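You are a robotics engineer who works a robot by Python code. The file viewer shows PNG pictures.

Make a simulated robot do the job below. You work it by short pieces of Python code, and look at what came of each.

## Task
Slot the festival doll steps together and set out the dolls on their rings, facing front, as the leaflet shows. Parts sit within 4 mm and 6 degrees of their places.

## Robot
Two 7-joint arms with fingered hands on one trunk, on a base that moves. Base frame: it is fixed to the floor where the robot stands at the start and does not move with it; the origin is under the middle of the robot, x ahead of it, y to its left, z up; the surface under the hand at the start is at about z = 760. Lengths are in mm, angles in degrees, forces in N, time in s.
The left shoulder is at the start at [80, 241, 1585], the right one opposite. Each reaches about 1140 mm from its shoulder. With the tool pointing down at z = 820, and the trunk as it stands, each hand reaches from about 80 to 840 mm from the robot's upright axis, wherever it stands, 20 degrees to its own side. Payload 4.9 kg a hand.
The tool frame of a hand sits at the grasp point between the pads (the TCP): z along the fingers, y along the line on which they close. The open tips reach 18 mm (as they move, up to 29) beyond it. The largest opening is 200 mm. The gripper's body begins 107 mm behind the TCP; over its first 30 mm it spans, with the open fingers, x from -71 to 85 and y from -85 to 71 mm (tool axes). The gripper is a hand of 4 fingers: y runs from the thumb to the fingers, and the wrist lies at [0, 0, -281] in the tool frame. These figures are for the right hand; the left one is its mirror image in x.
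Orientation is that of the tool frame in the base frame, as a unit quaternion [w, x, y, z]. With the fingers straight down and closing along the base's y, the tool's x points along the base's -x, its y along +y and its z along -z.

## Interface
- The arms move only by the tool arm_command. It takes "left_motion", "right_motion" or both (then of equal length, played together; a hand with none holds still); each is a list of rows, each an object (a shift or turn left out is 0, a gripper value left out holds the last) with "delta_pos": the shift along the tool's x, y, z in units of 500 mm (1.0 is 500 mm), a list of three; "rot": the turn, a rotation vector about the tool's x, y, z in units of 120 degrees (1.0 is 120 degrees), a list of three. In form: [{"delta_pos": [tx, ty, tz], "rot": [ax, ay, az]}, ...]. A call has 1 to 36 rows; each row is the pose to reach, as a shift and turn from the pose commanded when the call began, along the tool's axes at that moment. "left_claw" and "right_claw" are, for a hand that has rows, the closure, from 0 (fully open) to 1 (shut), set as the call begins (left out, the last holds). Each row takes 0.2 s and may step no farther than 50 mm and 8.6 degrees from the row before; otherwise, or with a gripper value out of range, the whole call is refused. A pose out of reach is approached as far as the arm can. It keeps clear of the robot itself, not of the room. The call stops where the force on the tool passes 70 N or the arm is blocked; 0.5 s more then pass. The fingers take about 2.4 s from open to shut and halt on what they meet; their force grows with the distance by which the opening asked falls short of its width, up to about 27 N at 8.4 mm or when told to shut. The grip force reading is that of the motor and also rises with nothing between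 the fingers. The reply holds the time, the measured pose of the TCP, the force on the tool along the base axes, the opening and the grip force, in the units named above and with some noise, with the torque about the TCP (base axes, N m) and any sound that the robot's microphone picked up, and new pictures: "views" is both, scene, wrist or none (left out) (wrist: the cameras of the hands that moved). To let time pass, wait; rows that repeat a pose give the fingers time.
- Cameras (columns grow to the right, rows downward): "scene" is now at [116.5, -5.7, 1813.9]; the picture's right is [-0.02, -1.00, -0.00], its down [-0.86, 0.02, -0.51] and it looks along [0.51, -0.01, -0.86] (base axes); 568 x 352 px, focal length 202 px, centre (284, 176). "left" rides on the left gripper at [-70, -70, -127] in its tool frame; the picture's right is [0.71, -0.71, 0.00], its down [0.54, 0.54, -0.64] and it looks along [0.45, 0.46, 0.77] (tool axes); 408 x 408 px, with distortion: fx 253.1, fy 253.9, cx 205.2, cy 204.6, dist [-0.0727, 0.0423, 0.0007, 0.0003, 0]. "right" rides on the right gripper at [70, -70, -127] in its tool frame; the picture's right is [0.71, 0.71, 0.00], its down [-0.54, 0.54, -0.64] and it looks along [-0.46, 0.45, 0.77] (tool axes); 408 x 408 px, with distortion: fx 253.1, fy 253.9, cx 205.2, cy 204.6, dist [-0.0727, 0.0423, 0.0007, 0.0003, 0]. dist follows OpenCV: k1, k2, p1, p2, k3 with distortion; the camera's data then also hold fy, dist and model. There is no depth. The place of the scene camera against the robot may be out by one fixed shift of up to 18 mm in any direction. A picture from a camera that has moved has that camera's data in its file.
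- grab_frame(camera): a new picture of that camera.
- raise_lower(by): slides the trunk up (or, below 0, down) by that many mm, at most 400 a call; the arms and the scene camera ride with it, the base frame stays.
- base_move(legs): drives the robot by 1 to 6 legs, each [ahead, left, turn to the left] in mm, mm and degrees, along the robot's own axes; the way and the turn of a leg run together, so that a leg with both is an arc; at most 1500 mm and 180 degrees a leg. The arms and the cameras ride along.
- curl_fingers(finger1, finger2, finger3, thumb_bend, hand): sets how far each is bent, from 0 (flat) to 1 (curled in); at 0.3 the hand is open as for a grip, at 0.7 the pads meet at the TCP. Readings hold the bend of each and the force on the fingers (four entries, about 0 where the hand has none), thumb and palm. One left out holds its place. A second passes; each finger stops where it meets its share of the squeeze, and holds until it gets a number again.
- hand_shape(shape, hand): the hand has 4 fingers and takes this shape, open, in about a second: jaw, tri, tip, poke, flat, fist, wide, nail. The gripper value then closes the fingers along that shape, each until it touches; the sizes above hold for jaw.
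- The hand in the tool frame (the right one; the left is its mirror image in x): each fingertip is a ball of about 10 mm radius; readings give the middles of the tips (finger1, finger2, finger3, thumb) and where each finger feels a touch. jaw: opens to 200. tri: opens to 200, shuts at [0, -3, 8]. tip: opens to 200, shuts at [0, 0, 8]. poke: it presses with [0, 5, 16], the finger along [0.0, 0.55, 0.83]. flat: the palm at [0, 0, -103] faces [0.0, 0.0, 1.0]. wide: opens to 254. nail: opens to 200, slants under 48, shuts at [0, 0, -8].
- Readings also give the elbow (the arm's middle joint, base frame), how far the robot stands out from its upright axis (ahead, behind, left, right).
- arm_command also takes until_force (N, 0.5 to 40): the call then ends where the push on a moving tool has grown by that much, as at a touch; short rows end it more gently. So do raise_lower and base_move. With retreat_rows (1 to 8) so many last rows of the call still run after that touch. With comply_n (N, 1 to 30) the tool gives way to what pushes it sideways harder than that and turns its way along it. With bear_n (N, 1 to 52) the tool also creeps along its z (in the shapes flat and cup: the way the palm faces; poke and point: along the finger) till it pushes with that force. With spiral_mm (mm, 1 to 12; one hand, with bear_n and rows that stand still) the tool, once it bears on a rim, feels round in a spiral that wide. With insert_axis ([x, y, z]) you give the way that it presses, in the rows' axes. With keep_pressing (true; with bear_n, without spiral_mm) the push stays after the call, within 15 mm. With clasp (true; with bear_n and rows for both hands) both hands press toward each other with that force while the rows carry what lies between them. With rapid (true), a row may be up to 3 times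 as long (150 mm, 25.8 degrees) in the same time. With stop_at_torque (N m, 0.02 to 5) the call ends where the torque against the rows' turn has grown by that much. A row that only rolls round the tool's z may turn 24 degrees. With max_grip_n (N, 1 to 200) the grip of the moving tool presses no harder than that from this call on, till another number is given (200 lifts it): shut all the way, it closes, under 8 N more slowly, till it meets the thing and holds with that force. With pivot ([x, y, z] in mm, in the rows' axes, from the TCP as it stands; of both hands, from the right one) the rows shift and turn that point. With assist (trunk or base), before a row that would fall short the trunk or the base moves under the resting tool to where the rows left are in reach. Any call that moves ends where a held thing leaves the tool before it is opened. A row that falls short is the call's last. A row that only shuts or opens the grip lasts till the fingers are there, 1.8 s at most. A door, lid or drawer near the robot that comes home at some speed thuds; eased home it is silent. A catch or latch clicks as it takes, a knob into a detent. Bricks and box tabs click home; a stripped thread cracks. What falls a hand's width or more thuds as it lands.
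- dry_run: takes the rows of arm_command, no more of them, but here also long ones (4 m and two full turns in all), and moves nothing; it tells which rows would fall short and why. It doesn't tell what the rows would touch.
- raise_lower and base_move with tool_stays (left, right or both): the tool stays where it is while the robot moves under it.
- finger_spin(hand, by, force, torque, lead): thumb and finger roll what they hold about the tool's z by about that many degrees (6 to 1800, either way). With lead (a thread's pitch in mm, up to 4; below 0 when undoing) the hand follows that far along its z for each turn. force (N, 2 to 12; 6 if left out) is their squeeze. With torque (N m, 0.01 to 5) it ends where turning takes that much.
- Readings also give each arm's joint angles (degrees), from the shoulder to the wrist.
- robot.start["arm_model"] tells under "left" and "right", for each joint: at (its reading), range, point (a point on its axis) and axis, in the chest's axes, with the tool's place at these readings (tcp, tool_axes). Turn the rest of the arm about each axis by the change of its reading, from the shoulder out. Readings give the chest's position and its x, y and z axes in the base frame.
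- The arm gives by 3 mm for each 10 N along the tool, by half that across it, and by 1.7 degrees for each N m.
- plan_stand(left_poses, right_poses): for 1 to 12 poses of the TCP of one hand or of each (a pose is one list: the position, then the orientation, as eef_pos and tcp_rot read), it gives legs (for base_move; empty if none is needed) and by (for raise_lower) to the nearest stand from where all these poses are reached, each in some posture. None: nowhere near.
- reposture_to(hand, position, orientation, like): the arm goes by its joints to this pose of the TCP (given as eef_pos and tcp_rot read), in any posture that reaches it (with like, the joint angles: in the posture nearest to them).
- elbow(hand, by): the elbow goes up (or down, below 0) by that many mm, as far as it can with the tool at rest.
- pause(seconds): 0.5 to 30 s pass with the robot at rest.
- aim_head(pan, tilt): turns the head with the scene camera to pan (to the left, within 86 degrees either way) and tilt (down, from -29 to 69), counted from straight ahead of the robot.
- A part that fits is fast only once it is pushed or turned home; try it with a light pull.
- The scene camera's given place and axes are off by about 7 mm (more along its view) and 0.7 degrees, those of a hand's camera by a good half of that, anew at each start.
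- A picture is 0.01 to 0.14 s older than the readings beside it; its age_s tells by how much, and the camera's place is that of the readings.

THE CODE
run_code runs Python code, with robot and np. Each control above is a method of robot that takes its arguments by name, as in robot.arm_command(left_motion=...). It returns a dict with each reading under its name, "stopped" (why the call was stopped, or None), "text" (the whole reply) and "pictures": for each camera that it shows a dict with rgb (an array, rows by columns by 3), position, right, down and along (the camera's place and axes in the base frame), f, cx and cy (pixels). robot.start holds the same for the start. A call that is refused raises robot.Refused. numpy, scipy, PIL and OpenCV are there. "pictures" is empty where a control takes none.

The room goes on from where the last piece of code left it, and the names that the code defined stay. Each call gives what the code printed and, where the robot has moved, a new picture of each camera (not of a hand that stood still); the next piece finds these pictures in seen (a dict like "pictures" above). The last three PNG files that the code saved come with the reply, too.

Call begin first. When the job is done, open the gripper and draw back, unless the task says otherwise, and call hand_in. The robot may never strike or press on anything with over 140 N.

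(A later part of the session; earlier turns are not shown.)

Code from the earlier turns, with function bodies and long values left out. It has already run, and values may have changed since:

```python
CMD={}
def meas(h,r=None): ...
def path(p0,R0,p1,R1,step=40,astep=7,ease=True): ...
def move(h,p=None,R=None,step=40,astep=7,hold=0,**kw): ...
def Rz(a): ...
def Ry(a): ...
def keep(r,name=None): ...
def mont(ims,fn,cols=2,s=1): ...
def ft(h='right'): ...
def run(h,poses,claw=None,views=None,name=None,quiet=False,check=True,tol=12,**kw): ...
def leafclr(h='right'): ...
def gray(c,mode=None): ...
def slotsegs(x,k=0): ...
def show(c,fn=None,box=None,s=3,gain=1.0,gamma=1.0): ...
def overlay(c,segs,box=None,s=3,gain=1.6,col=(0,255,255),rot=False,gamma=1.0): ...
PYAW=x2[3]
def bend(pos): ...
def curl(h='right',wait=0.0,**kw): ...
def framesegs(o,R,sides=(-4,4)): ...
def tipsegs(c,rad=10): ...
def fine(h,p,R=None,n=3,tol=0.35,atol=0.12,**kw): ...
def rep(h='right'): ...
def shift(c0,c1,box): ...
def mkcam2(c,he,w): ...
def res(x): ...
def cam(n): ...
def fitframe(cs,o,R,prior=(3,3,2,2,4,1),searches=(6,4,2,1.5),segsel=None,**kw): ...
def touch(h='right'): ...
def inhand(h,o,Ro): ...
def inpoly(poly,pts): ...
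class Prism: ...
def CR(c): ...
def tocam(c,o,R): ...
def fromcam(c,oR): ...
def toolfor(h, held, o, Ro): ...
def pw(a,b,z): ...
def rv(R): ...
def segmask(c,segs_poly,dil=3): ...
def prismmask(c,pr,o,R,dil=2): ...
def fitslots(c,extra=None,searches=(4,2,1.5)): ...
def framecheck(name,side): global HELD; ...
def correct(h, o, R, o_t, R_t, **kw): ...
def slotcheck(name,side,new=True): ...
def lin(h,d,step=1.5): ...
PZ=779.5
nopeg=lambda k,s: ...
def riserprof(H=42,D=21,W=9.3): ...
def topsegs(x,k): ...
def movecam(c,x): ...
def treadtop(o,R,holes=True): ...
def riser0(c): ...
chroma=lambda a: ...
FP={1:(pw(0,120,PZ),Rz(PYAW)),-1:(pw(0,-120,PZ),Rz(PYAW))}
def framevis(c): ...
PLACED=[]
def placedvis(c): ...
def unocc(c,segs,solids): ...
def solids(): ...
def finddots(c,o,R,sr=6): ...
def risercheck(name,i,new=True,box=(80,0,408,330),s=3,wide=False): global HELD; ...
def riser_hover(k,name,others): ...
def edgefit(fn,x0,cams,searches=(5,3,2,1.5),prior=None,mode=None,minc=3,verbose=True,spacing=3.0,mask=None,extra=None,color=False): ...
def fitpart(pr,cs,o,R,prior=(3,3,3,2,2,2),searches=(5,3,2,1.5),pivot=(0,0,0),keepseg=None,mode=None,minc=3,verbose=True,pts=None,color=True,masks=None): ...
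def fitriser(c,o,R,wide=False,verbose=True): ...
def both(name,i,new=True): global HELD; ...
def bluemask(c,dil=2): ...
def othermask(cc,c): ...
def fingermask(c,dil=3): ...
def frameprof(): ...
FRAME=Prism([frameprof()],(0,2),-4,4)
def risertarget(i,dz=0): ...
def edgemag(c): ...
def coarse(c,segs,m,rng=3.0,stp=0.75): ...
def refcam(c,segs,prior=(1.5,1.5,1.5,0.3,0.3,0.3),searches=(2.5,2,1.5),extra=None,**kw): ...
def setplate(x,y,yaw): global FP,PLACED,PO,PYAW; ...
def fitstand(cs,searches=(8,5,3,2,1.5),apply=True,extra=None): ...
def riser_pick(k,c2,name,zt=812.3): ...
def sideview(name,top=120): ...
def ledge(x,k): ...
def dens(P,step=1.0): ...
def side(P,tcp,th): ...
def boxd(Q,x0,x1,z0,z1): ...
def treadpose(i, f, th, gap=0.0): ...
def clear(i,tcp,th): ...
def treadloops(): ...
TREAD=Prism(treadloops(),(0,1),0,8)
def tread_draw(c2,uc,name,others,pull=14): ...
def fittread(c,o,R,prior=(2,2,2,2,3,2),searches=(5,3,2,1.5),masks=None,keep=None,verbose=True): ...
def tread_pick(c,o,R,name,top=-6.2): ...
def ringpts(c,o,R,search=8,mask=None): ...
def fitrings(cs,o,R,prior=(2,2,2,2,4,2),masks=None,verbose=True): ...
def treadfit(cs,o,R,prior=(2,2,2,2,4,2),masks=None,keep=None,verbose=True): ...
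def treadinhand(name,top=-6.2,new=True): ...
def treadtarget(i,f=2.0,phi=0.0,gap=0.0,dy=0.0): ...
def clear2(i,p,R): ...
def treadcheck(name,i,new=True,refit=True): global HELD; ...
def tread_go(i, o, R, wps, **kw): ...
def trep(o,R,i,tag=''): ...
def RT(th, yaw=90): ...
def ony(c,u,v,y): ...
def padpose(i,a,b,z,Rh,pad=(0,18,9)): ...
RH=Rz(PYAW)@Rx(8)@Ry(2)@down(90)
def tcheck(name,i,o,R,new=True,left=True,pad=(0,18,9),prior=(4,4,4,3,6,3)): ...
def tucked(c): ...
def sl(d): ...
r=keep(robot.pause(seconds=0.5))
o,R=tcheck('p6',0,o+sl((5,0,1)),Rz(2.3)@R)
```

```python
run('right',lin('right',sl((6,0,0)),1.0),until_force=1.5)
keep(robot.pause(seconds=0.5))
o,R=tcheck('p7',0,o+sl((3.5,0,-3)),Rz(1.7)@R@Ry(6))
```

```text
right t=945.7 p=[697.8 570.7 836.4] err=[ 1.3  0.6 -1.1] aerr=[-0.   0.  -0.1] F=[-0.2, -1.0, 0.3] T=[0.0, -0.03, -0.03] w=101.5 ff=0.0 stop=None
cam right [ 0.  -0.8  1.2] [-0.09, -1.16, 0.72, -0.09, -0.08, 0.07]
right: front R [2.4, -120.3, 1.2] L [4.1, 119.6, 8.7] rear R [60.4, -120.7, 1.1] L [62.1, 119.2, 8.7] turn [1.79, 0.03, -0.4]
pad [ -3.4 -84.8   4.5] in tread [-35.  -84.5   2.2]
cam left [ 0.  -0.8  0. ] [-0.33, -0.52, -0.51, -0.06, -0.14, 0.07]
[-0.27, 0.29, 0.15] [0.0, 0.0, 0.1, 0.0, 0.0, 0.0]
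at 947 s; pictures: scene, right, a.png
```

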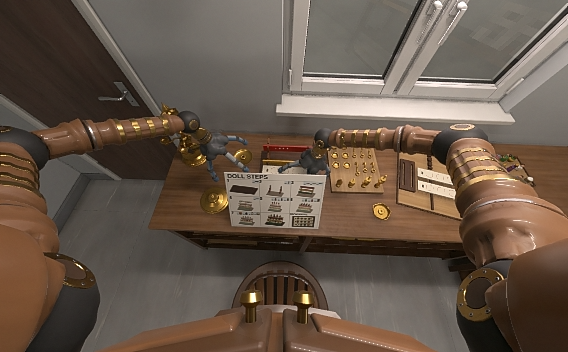

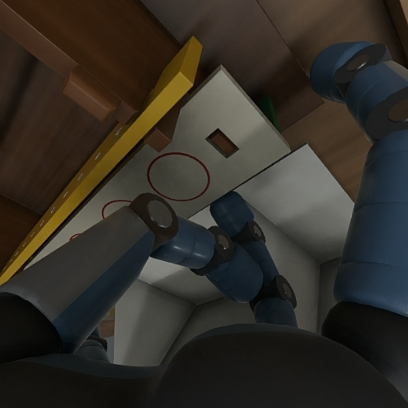

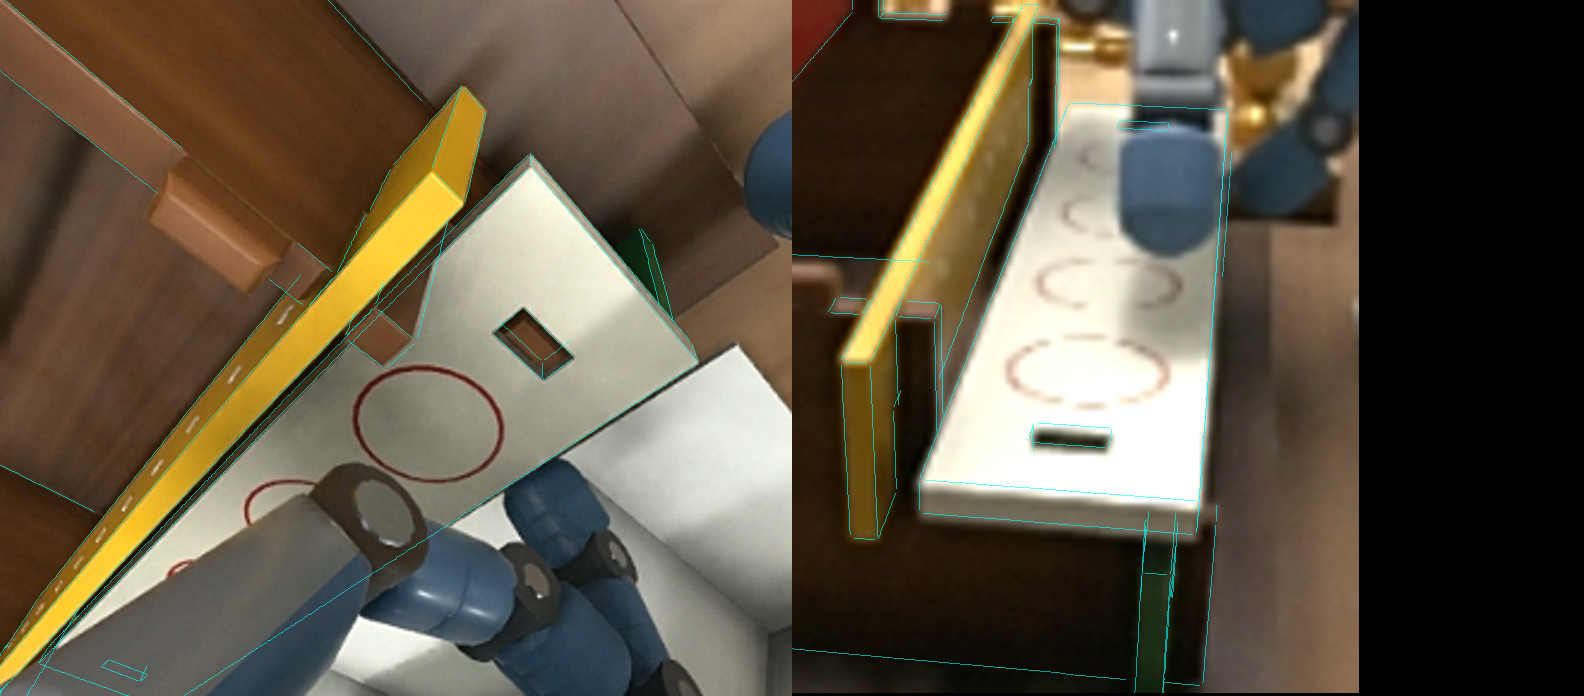

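```python
run('right',lin('right',sl((-2,0,8)),3),quiet=True)
curl(finger2=bend(42),finger3=0.25,wait=0.5)
p0,R0=CMD['right']
run('right',path(p0,R0,p0+sl((8,0,0)),Rz(-4)@R0,2,1,False),until_force=2)
r=run('right',lin('right',(0,0,-15),0.8),until_force=1.2)
r=keep(robot.pause(seconds=0.5)); print(ft('right'),r['right_touch'])
o,R=tcheck('p8',0,o,R,pad=(-122,0,15))
```

```text
fingers w=101.5 bend=[0.36, 0.57, 0.25, 1.0] tips=[[95.4, -0.1, 7.8], [0.2, 41.5, 7.7], [-118.1, -0.1, 3.6], [-0.2, 33.4, -49.7]] ff=[0.1, 0.1, 0.0, 0.0, 0.0, 0.0]
right t=951.0 p=[704.5 568.8 844. ] err=[ 2.  -1.2 -1.5] aerr=[-0.2 -0.   0.1] F=[-0.1, -1.0, -0.2] T=[0.01, 0.01, 0.01] w=101.5 ff=0.1 stop=None
right t=954.6 p=[704.4 570.  834.9] err=[ 1.9 -0.   4.4] aerr=[ 0.3 -0.2 -0. ] F=[0.2, 1.0, 1.6] T=[0.26, -0.01, -0.03] w=101.5 ff=1.2 stop=stopped in row 16 (right hand): the force on the tool changed by as much as was asked; the commanded pose now lies on the row's line, as far along as the tool got
fingers w=101.5 bend=[0.36, 0.57, 0.24, 1.0] tips=[[95.4, -0.1, 7.8], [0.2, 41.5, 7.7], [-119.0, 0.1, 4.4], [-0.2, 33.4, -49.7]] ff=[0.1, 0.0, 1.2, 0.0, 0.0, 0.0] [None, None, [-117.4, -0.3, 12.9], None]
cam right [0.  0.8 1.2] [0.03, -0.08, 1.14, -0.35, -0.01, 0.1]
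right: front R [2.4, -120.5, 1.6] L [3.7, 119.4, 8.5] rear R [60.4, -120.8, 1.2] L [61.7, 119.1, 8.0] turn [1.64, 0.4, -0.32]
pad [28.8 36.8 11.8] in tread [-3.5 37.6  5.9]
cam left [ 0.  -0.8  0. ] [-0.31, -0.7, -0.36, -0.03, -0.15, 0.07]
[0.2, -0.21, 1.81] [0.1, 0.1, 2.0, 0.0, 0.0, 0.1]
at 956 s; pictures: scene, right, a.png
```

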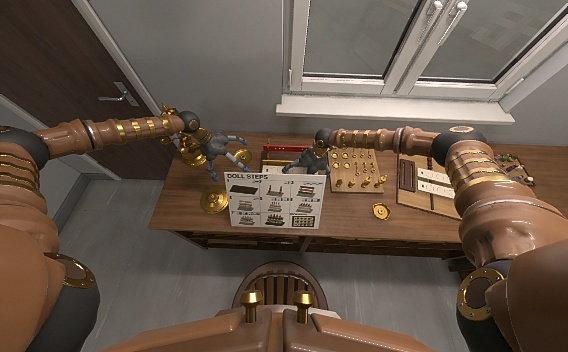

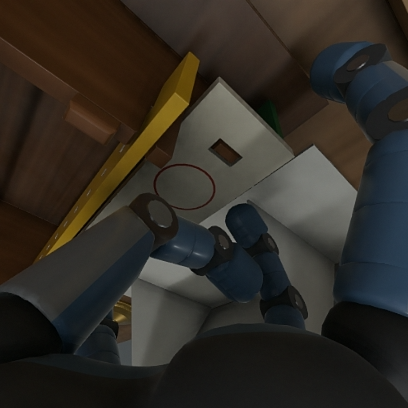

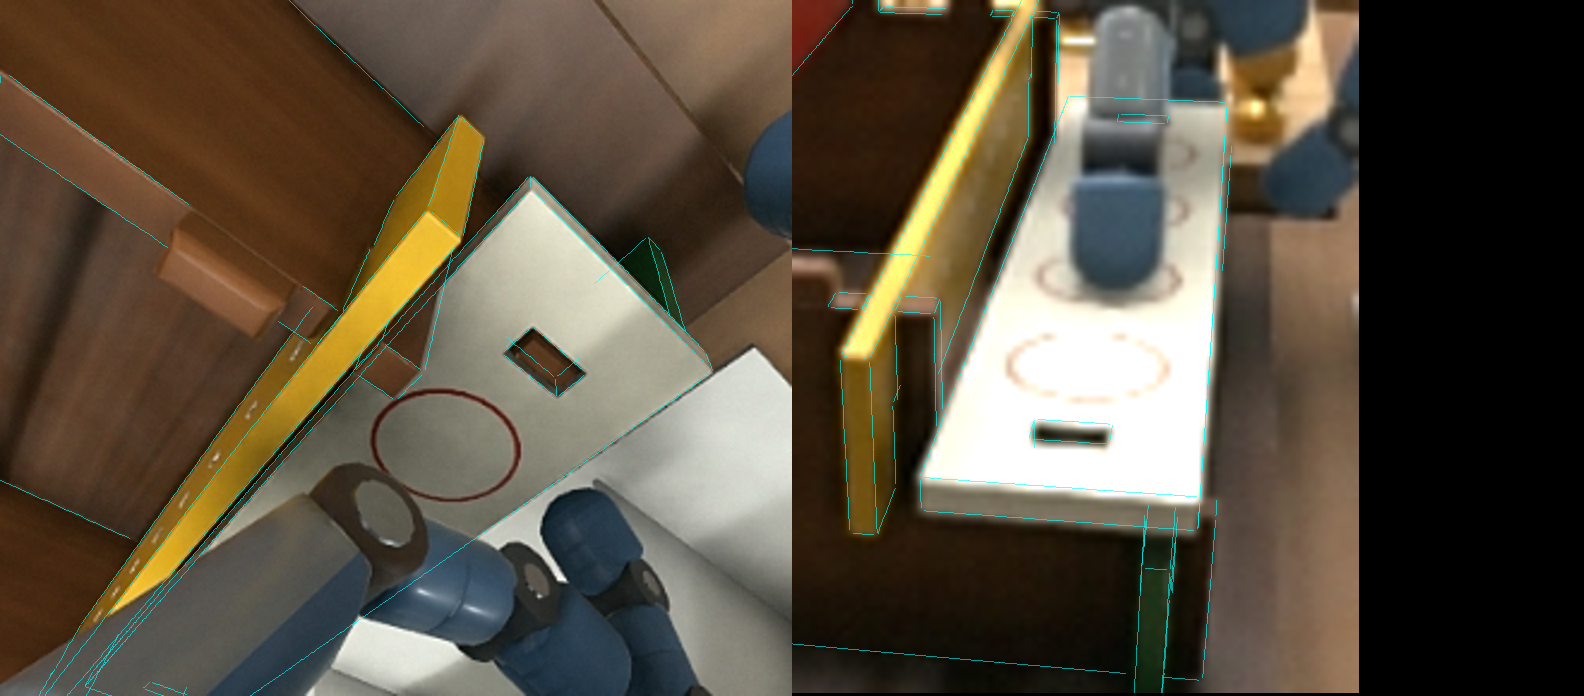

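```python
for k in range(7):
    run('right',lin('right',sl((-0.6,0,0)),1.0),quiet=True)
    r=keep(robot.pause(seconds=0.5)); print(k,r['right_eef_pos'],r['right_mean force'],r['right_finger forces'][2])
    if r['right_finger forces'][2]<0.3 and r['right_mean force'][2]<0.6: break
o,R=tcheck('p9',0,o,R,pad=(-122,0,15))
```

```text
0 [704.0, 570.2, 834.0] [0.21, 0.81, 0.69] 1.8
1 [703.7, 570.4, 832.4] [0.22, -0.24, 0.38] 0.1
cam right [0.  1.5 1.2] [0.05, 0.4, 1.5, -0.48, -0.01, 0.15]
right: front R [2.4, -120.7, 2.2] L [3.5, 119.2, 8.1] rear R [60.4, -121.0, 1.8] L [61.5, 119.0, 7.7] turn [1.41, 0.44, -0.25]
pad [28.4 38.2 12.2] in tread [-3.8 39.2  6.2]
cam left [1.5 0.  0. ] [1.09, -0.05, -0.68, -0.04, -0.17, 0.1]
[-0.28, 0.04, 1.85] [0.0, 0.0, 0.4, 0.1, 0.1, 0.0]
at 960 s; pictures: scene, a.png
```

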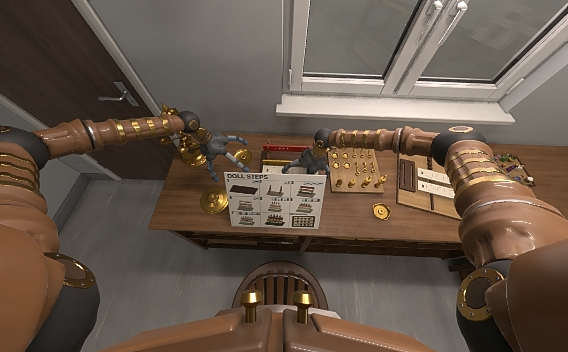

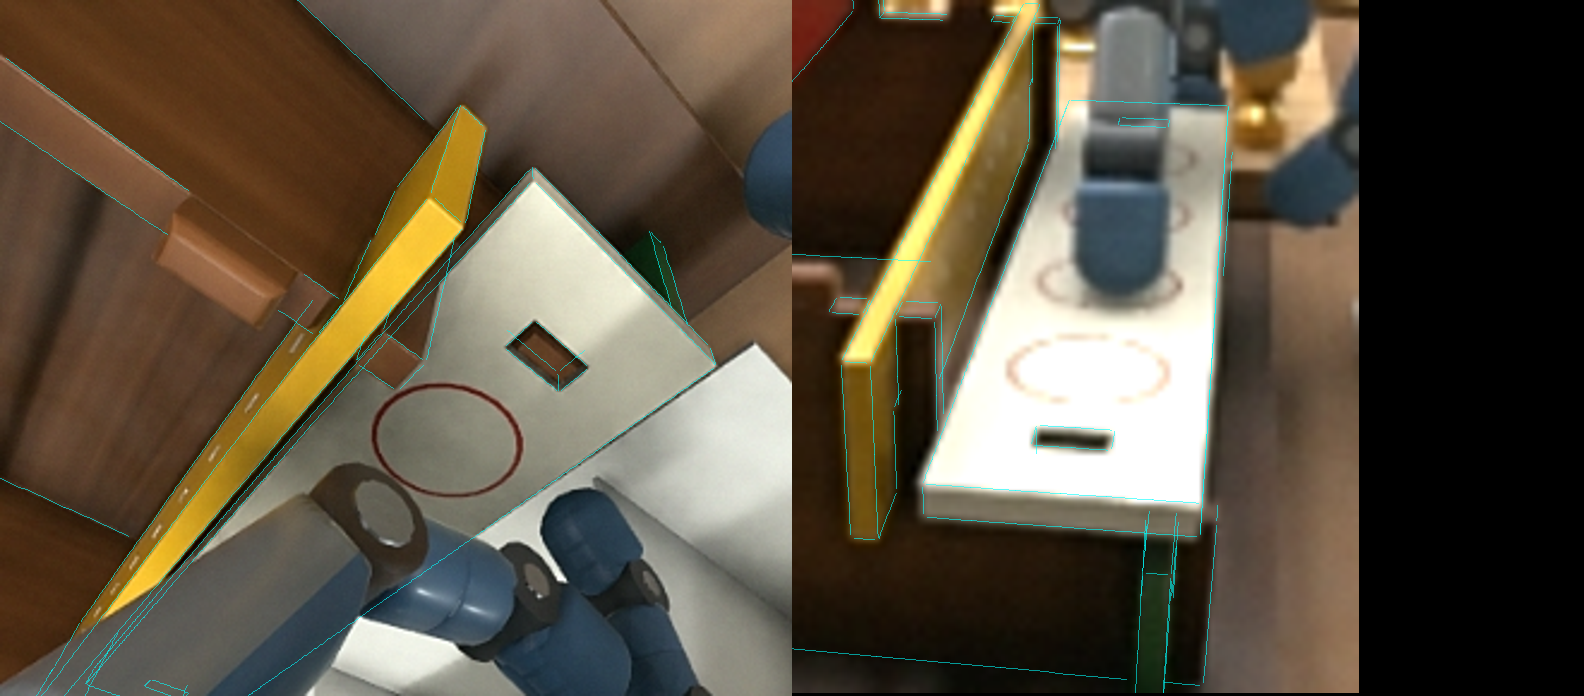

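```python
for k in range(3):
    run('right',lin('right',sl((-0.7,0.3,-0.3)),1.0),quiet=True)
    r=keep(robot.pause(seconds=0.5)); print(k,r['right_eef_pos'],r['right_mean force'],r['right_finger forces'][2],r['right_fingertips'][2],r.get('sound'))
o,R=tcheck('p10',0,o,R,pad=(-122,0,15))
```

```text
0 [702.6, 569.5, 832.2] [0.15, 0.55, 1.58] 0.6 [-118.9, 0.6, 3.2] None
1 [701.9, 570.3, 833.4] [0.41, 0.24, 1.16] 0.0 [-120.6, 1.0, 1.4] None
2 [700.4, 570.3, 833.0] [0.0, 0.9, 2.09] 1.0 [-119.4, 0.7, 2.7] None
cam right [0.8 0.  1.2] [0.56, -0.53, 0.75, -0.29, -0.16, 0.06]
right: front R [2.1, -120.8, 1.4] L [3.9, 119.0, 8.3] rear R [60.1, -121.3, 1.1] L [61.9, 118.6, 8.0] turn [1.67, 0.29, -0.43]
pad [26.2 38.5 12.2] in tread [-6.2 39.8  6.3]
cam left [1.5 0.  0. ] [1.01, 0.05, -0.66, -0.03, -0.16, 0.1]
[-0.24, 0.42, 2.85] [0.0, 0.0, 0.7, 0.0, 0.0, 0.0]
at 965 s; pictures: scene, a.png
```

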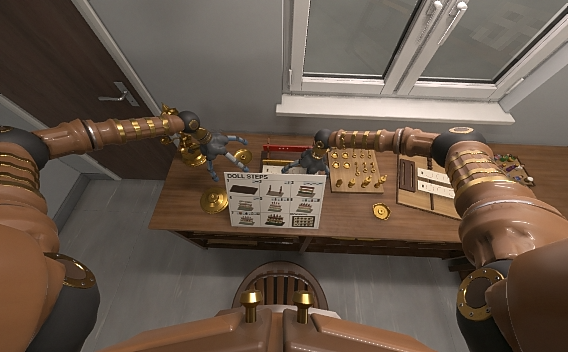

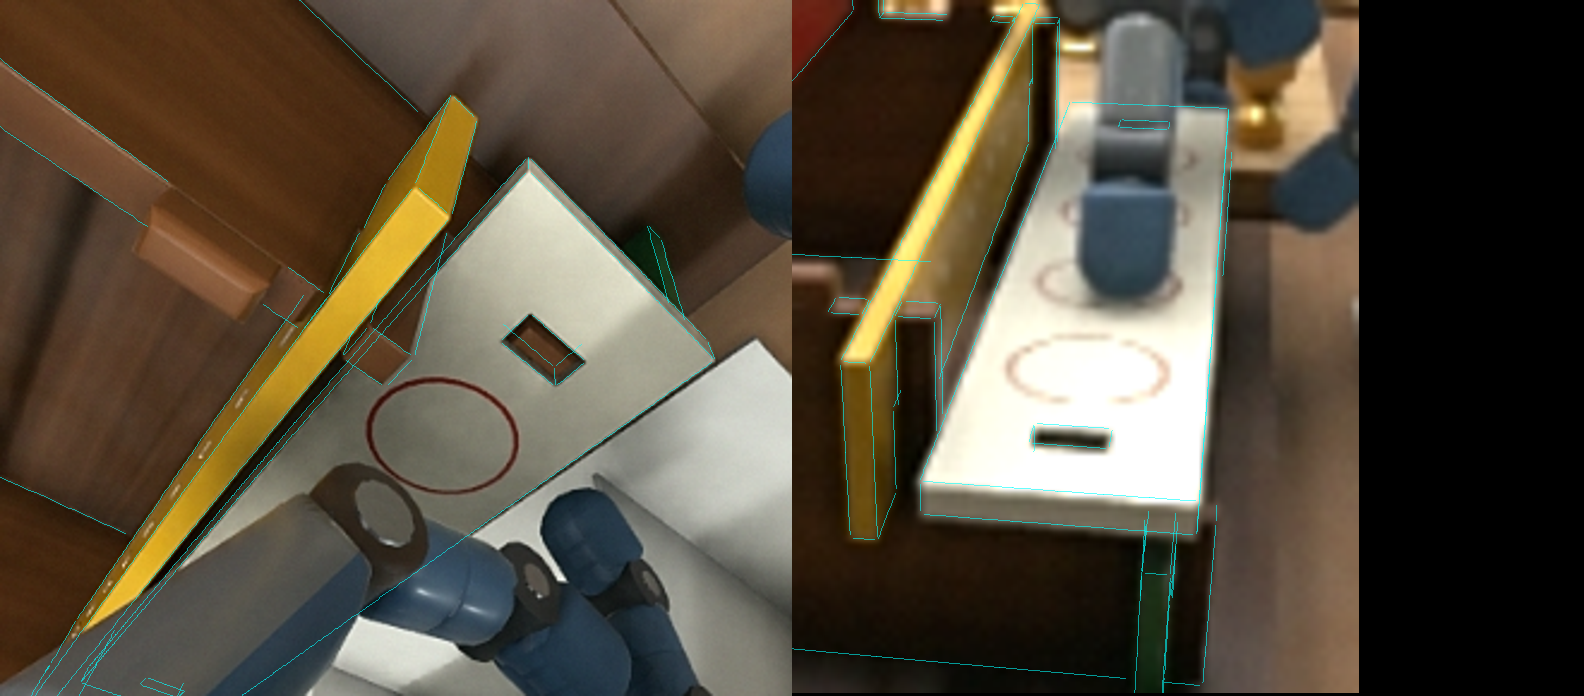

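```python
run('right',lin('right',sl((0,0,-2.5)),1.0),quiet=True)
r=keep(robot.pause(seconds=0.5)); print(r['right_eef_pos'],r['right_mean force'],r['right_finger forces'][2],r['right_fingertips'][2])
run('right',lin('right',sl((-3,0.8,0)),1.0),quiet=True)
r=keep(robot.pause(seconds=0.5)); print(r['right_eef_pos'],r['right_mean force'],r['right_finger forces'][2],r['right_fingertips'][2])
o,R=tcheck('p11',0,o,R,pad=(-122,0,15))
```

```text
[702.0, 572.7, 831.9] [0.51, 0.79, 3.22] 2.5 [-118.3, -0.1, 3.0]
[698.4, 572.3, 830.9] [0.02, 1.19, 3.06] 2.8 [-119.0, -0.5, 3.8]
cam right [ 0.   1.5 -1.2] [0.28, 1.16, 0.83, -0.5, -0.11, 0.11]
right: front R [2.0, -121.8, 1.7] L [3.8, 118.1, 7.6] rear R [60.0, -122.2, 1.4] L [61.8, 117.7, 7.3] turn [1.41, 0.3, -0.42]
pad [24.5 40.7  9.4] in tread [-7.7 42.8  3.8]
cam left [ 2.2  0.8 -1.2] [2.05, 2.72, -1.38, -0.02, 0.12, 0.11]
[0.43, 1.08, 2.85] [0.0, 0.0, 2.8, 0.0, 0.0, 0.0]
at 970 s; pictures: scene, a.png
```

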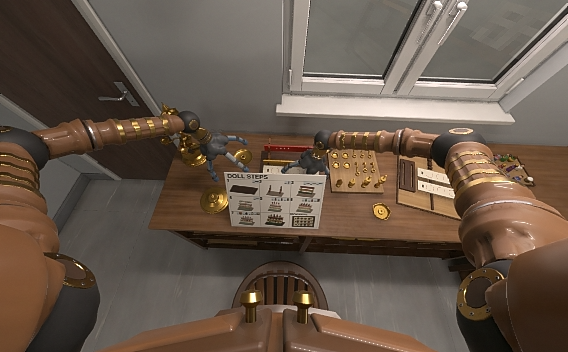

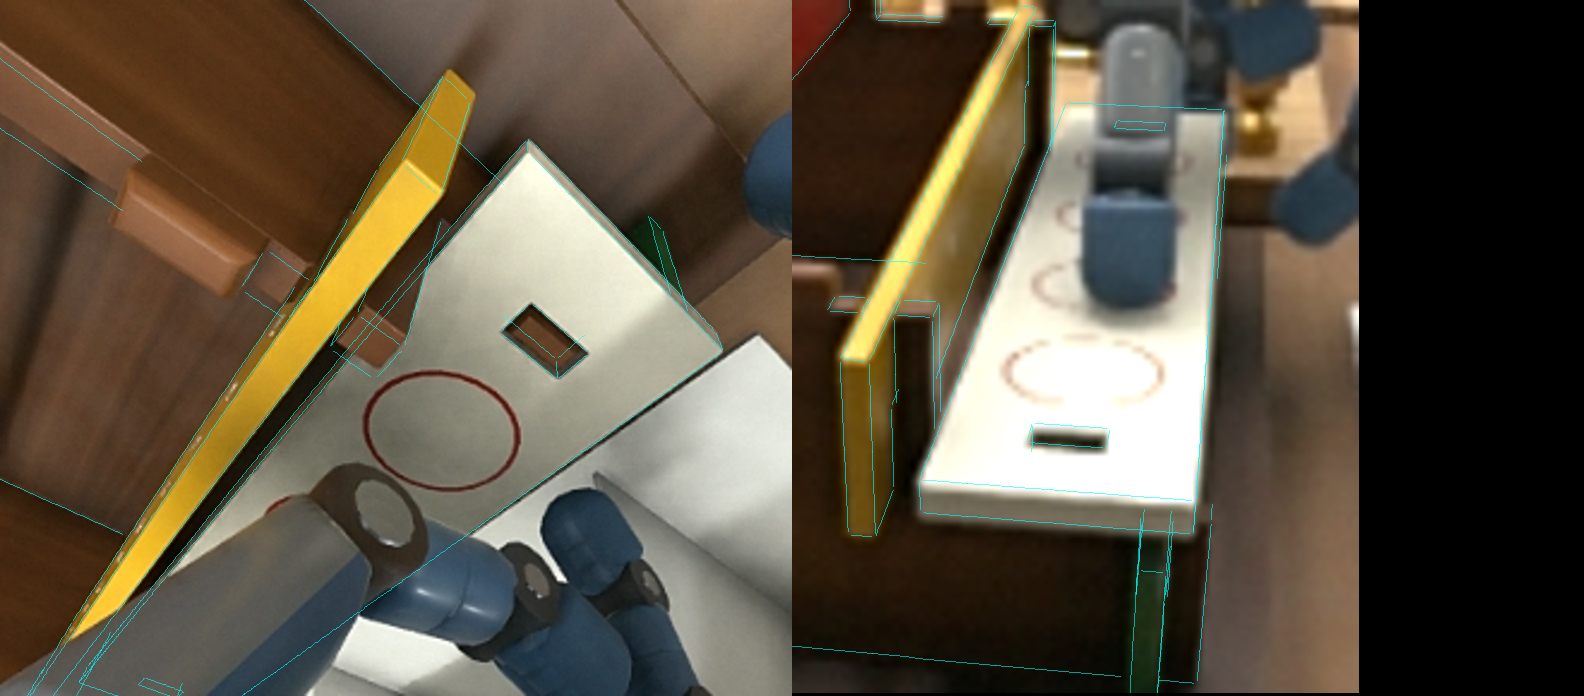

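```python
run('right',lin('right',(0,0,50),6),until_force=3)
RH2=RT(0)
pT=pw(-93+25,20,PZ+45+62)
move('right',pT,RH2,step=8,until_force=3)
curl(finger1=0.0,finger2=bend(45),finger3=0.47,wait=0.5)
o,R=tcheck('p12',0,o,R,pad=(-68,0,19),prior=(2,2,2,2,2,1))
```

```text
right t=972.1 p=[698.7 571.8 880.3] err=[ 0.6  0.  -1.2] aerr=[-0.3  0.  -0.3] F=[-0.2, 0.6, -0.2] T=[-0.01, 0.04, -0.04] w=101.5 ff=0.1 stop=None
right t=977.0 p=[707.7 676.1 885.6] err=[-1.5  0.9 -0.9] aerr=[-0.  -0.2 -0.3] F=[0.0, 0.1, 0.4] T=[0.0, 0.0, 0.05] w=101.5 ff=0.1 stop=None
fingers w=134.9 bend=[0.0, 0.56, 0.45, 1.0] tips=[[139.7, 0.4, -9.7], [0.1, 44.0, 8.2], [-72.8, -0.1, 10.0], [-0.2, 33.4, -49.7]] ff=[0.0, 0.0, 0.1, 0.0, 0.0, 0.1]
cam right [ 0.8  0.8 -1.2] [0.67, -0.4, -1.54, 0.1, -0.23, 0.01]
right: front R [2.0, -120.5, -0.7] L [3.8, 119.4, 7.3] rear R [60.0, -120.9, -0.2] L [61.8, 118.9, 7.8] turn [1.9, -0.47, -0.43]
pad [24.9 88.4 40.9] in tread [-7.3 90.3 34.4]
cam left [1.5 0.8 0. ] [1.41, 0.11, -1.0, 0.02, -0.13, 0.1]
[0.01, 0.02, 0.09] [0.1, 0.0, 0.1, 0.0, 0.0, 0.0]
at 980 s; pictures: scene, right, a.png
```

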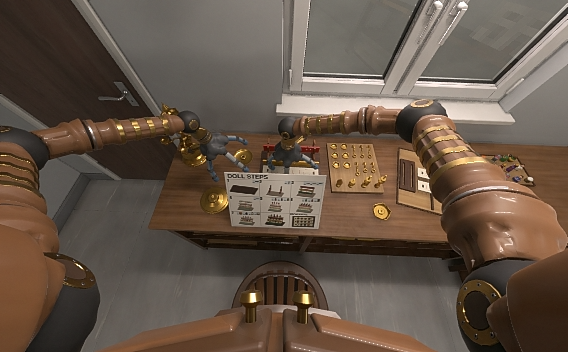

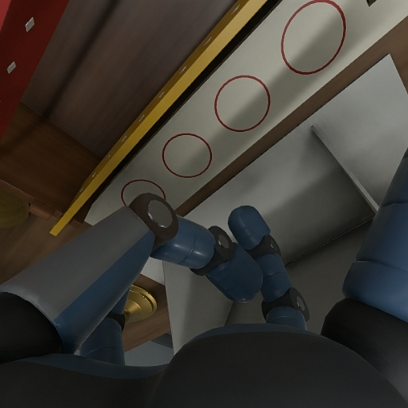

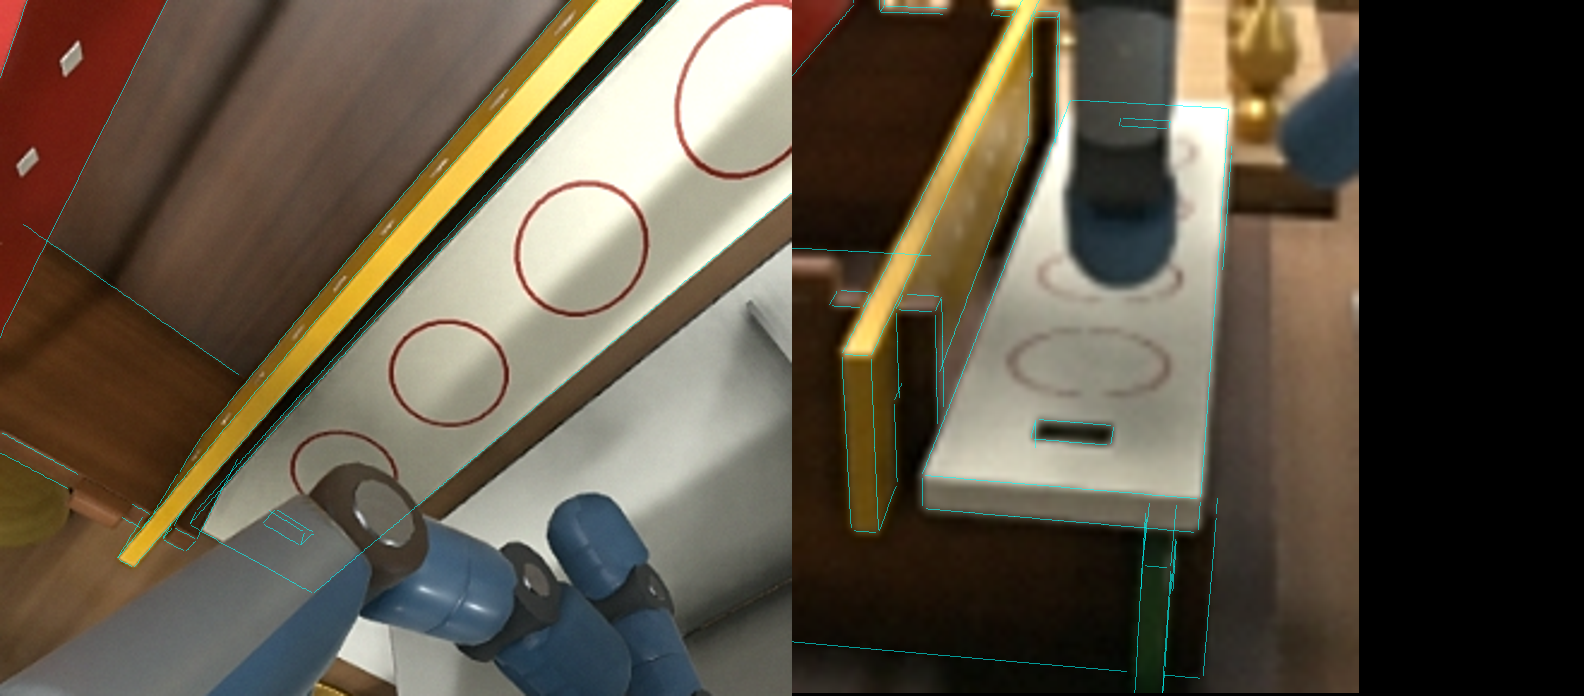

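```python
run('right',lin('right',sl((4,0,-20)),5),until_force=2,quiet=True)
r=run('right',lin('right',(0,0,-12),0.8),until_force=1.5)
def pz():
    r=keep(robot.pause(seconds=0.5)); print(r['right_eef_pos'],r['right_mean force'],r['right_finger forces'],r['right_fingertips'][2]); return r
pz()
for k in range(4):
    run('right',lin('right',sl((-1.0,0,0)),1.0),quiet=True); r=pz()
    if r['right_mean force'][2]<0.4: break
o,R=tcheck('p13',0,o,R,pad=(-68,0,19),prior=(2,2,2,2,2,1))
```

```text
right t=983.5 p=[713.3 674.1 859.5] err=[ 0.1 -1.   5. ] aerr=[-0.1 -0.2 -0.3] F=[-0.8, -0.3, -0.3] T=[0.0, 0.02, 0.0] w=134.9 ff=0.0 stop=stopped in row 9 (right hand): the force on the tool changed by as much as was asked; the commanded pose now lies on the row's line, as far along as the tool got
[713.3, 674.2, 859.5] [-0.38, 0.27, 0.08] [0.0, 0.1, 0.0, 0.0, 0.0, 0.0] [-67.6, 0.1, 8.7]
[712.1, 676.1, 858.8] [0.08, -0.03, -0.21] [0.0, 0.0, 0.0, 0.0, 0.1, 0.0] [-67.6, 0.1, 8.7]
cam right [0.8 0.  0. ] [0.31, -0.99, -0.59, 0.1, -0.12, 0.05]
right: front R [2.0, -120.5, -0.7] L [3.7, 119.3, 7.4] rear R [60.0, -121.0, -0.3] L [61.7, 118.9, 7.7] turn [1.91, -0.32, -0.41]
pad [28.7 88.1 14.7] in tread [-3.7 89.2  8.3]
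cam left [1.5 0.8 0. ] [1.32, 0.13, -0.97, 0.03, -0.15, 0.11]
[0.2, -0.18, -0.17] [0.0, 0.0, 0.0, 0.0, 0.0, 0.0]
at 986 s; pictures: scene, right, a.png
```

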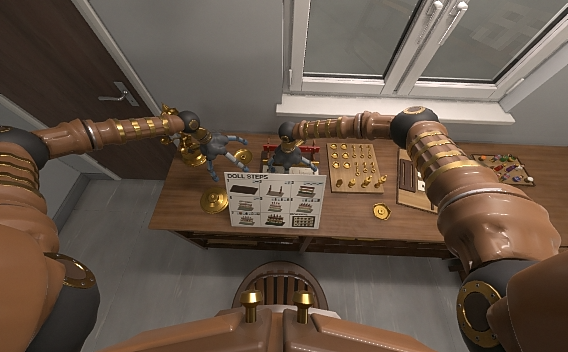

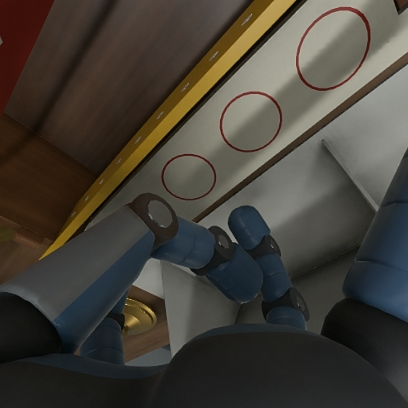

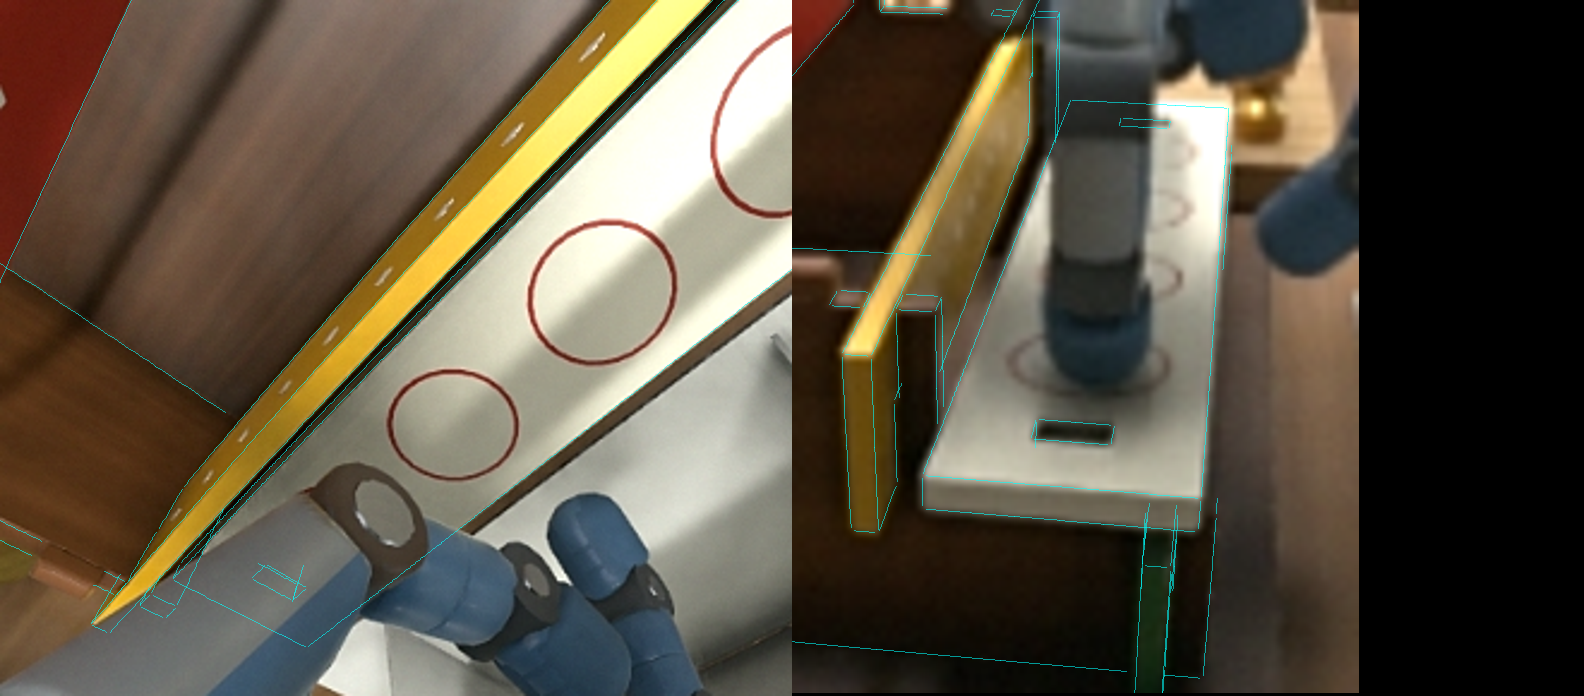

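```python
for k in range(6):
    run('right',lin('right',sl((0,0,-0.8)),1.0),quiet=True); r=pz()
    if r['right_mean force'][2]>1.8: break
print('drag')
for k in range(4):
    run('right',lin('right',sl((-1.0,0,0)),1.0),quiet=True); r=pz()
    if r['right_mean force'][2]<0.4: break
o,R=tcheck('p14',0,o,R,pad=(-68,0,19),prior=(2,2,2,2,2,1))
```

```text
[712.7, 674.9, 857.5] [-0.12, -0.24, 0.24] [0.1, 0.0, 0.0, 0.0, 0.0, 0.0] [-67.6, 1.4, 8.5]
[713.7, 677.1, 859.5] [0.88, -0.43, 3.45] [0.1, 0.0, 2.4, 0.1, 0.1, 0.0] [-67.2, 0.2, 9.1]
drag
[711.1, 675.6, 857.6] [0.63, 0.71, 2.45] [0.0, 0.0, 0.4, 0.0, 0.0, 0.0] [-70.8, 0.2, 5.6]
[709.8, 675.2, 858.6] [-0.75, -0.17, 1.43] [0.0, 0.1, 3.6, 0.1, 0.0, 0.0] [-69.2, 1.0, 8.2]
[707.0, 677.9, 861.0] [-1.29, 1.01, 4.38] [0.0, 0.0, 5.8, 0.0, 0.1, 0.0] [-63.7, -2.6, 10.5]
[708.3, 675.6, 858.8] [-1.54, 0.62, 5.57] [0.1, 0.0, 2.4, 0.0, 0.0, 0.0] [-65.2, -5.0, 8.4]
cam right [0. 0. 0.] [-0.11, -0.67, 1.14, -0.09, -0.02, 0.12]
right: front R [2.7, -122.7, 2.6] L [4.4, 117.2, 9.5] rear R [60.6, -123.1, 2.8] L [62.4, 116.8, 9.8] turn [1.67, -0.24, -0.41]
pad [23.2 87.6 16.8] in tread [-9.9 90.8  8.1]
cam left [ 2.2  0.8 -1.2] [1.86, 1.67, -1.52, 0.03, 0.04, 0.15]
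[-1.72, 0.98, 5.55] [0.0, 0.1, 3.7, 0.1, 0.0, 0.1]
at 996 s; pictures: scene, right, a.png
```

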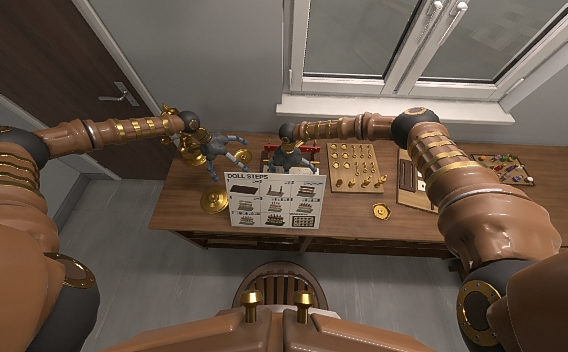

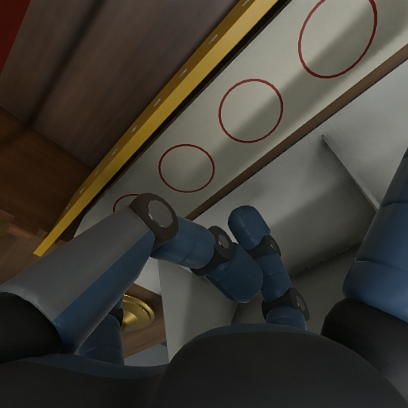

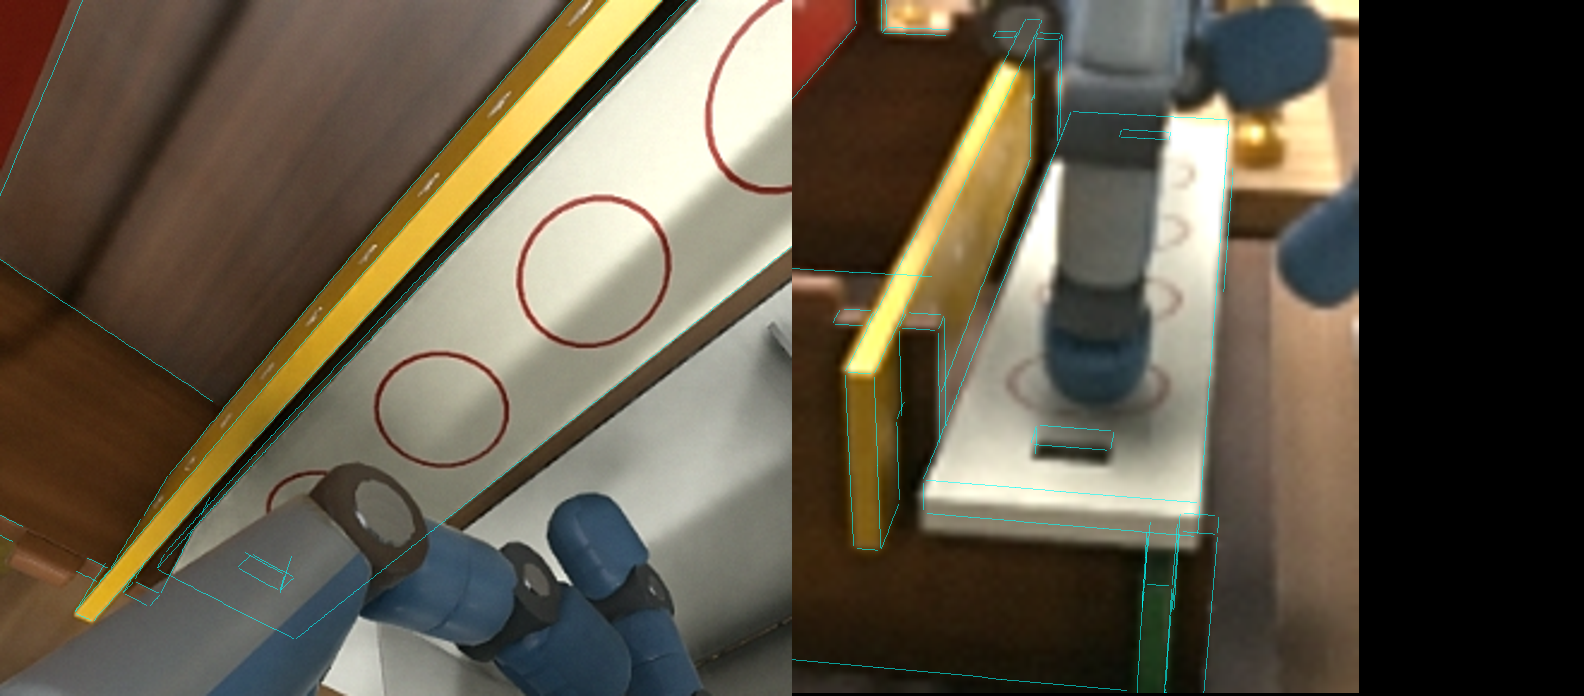

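```python
run('right',lin('right',(0,0,12),4),quiet=True)
run('right',lin('right',(0,0,35),8),until_force=3)
curl(finger1=0.6,finger2=bend(25),finger3=0.0,wait=0.5)
pA,_=padpose(0,-12,-138,70,RH); pB,_=padpose(0,-12,-138,25,RH)
move('right',pA,RH,step=8,until_force=3); print(leafclr())
move('right',pB,RH,step=5,until_force=2); print(leafclr())
o,R=tcheck('p15',0,o,R,prior=(2,2,2,2,2,1))
```

```text
right t=998.6 p=[708.7 674.8 906.2] err=[0.4 0.6 1.3] aerr=[0.  0.2 0.1] F=[-0.5, 0.6, -0.5] T=[0.0, -0.02, 0.02] w=134.9 ff=0.0 stop=None
fingers w=84.3 bend=[0.46, 0.64, 0.14, 1.0] tips=[[67.7, 0.2, 14.5], [0.3, 24.8, 7.9], [-133.7, 0.0, -7.6], [-0.2, 33.4, -49.7]] ff=[0.1, 0.0, 0.1, 0.0, 0.0, 0.0]
right t=1007.5 p=[689.1 516.1 902.9] err=[ 0.7 -0.1  0.1] aerr=[-0.1  0.2  0.1] F=[-0.8, -1.0, -0.7] T=[0.01, -0.01, -0.01] w=60.2 ff=0.0 stop=None
[195, 100]
right t=1010.2 p=[689.3 517.2 856.3] err=[ 0.9  1.  -1.5] aerr=[-0.1  0.2  0.1] F=[-1.2, 0.0, 0.0] T=[0.03, 0.01, 0.0] w=60.2 ff=0.1 stop=None
[159, 102]
cam right [-0.8 -0.8  1.2] [-0.32, -0.79, 1.33, -0.13, -0.08, 0.06]
right: front R [2.4, -122.3, 3.0] L [4.0, 117.7, 8.2] rear R [60.4, -122.7, 2.5] L [62.0, 117.3, 7.8] turn [1.26, 0.47, -0.37]
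pad [ -11.2 -137.5   25. ] in tread [ -42.7 -134.8   22.2]
cam left [0.8 0.  0. ] [0.38, 0.01, -0.82, -0.03, -0.15, 0.06]
[0.04, -0.17, 0.11] [0.0, 0.0, 0.1, 0.0, 0.0, 0.0]
at 1011 s; pictures: scene, right, a.png
```

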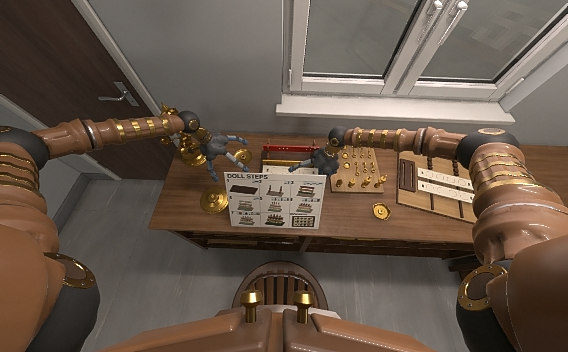

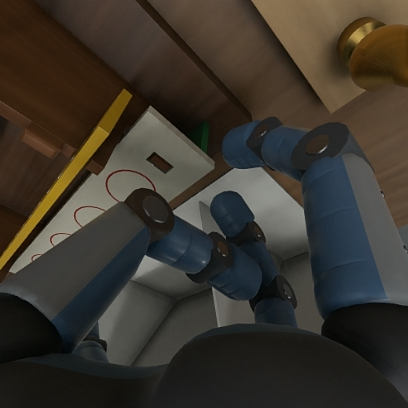

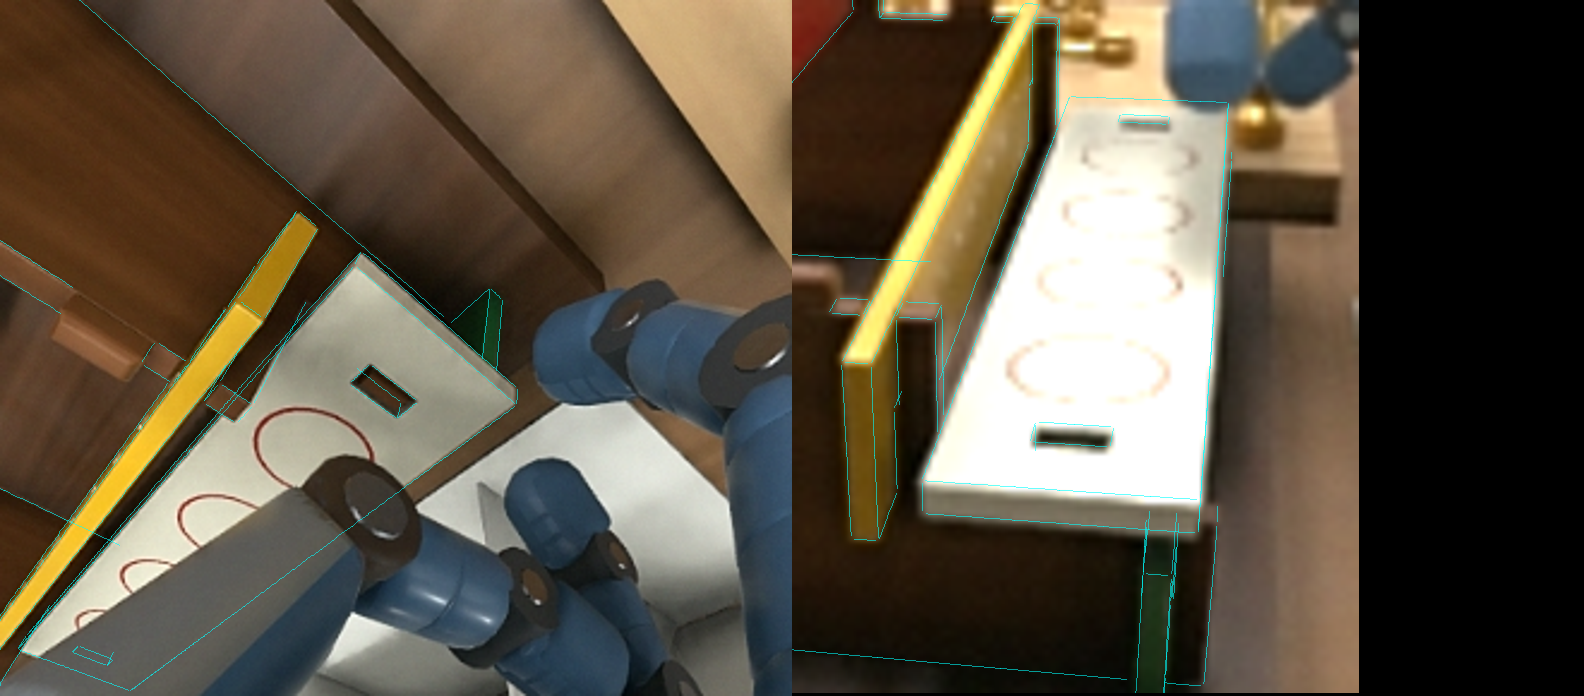

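```python
c=cam('p15')
mont([show(c,None,box=(110,90,230,210),s=7,gain=2.2),show(cam('p7'),None,box=(170,60,300,190),s=6.5,gain=2.2)],'a.png')
for nm in ('p7','p11','p15'):
    c=cam(nm); m=fingermask(c)|tucked(c)
    ot,Rt_,sg=treadfit([c],o,R,verbose=False)
    m2=m|prismmask(c,TREAD,ot,Rt_,dil=2)
    for pr,oo,RR in PLACED: m2=m2|prismmask(c,pr,oo,RR,dil=3)
    of,Rf,sg=fitpart(FRAME,[c],*FP[-1],prior=(2,2,2,2,0.5,0.5),searches=(4,3,2,1.5),masks=[m2],keepseg=lambda k,s:len(unocc(c,[(FP[-1][0]+FP[-1][1]@s[0],FP[-1][0]+FP[-1][1]@s[1])],solids()))>0,verbose=False)
    print(nm,'frame lean',rv(Rz(-PYAW)@Rf),'hole rel. peg',np.round(Rf.T@(ot+Rt_@[0,-120,0]-of)-[-62,0,45],2))
```

```text
p7 frame lean [-0.56, -0.05, 0.12] hole rel. peg [ 0.5 -0.7  3.3]
p11 frame lean [1.94, 0.04, 0.02] hole rel. peg [ 0.  -3.6 -0.3]
p15 frame lean [0.55, -0.03, 0.05] hole rel. peg [ 0.5 -1.5  1.8]
at 1011 s; pictures: a.png
```

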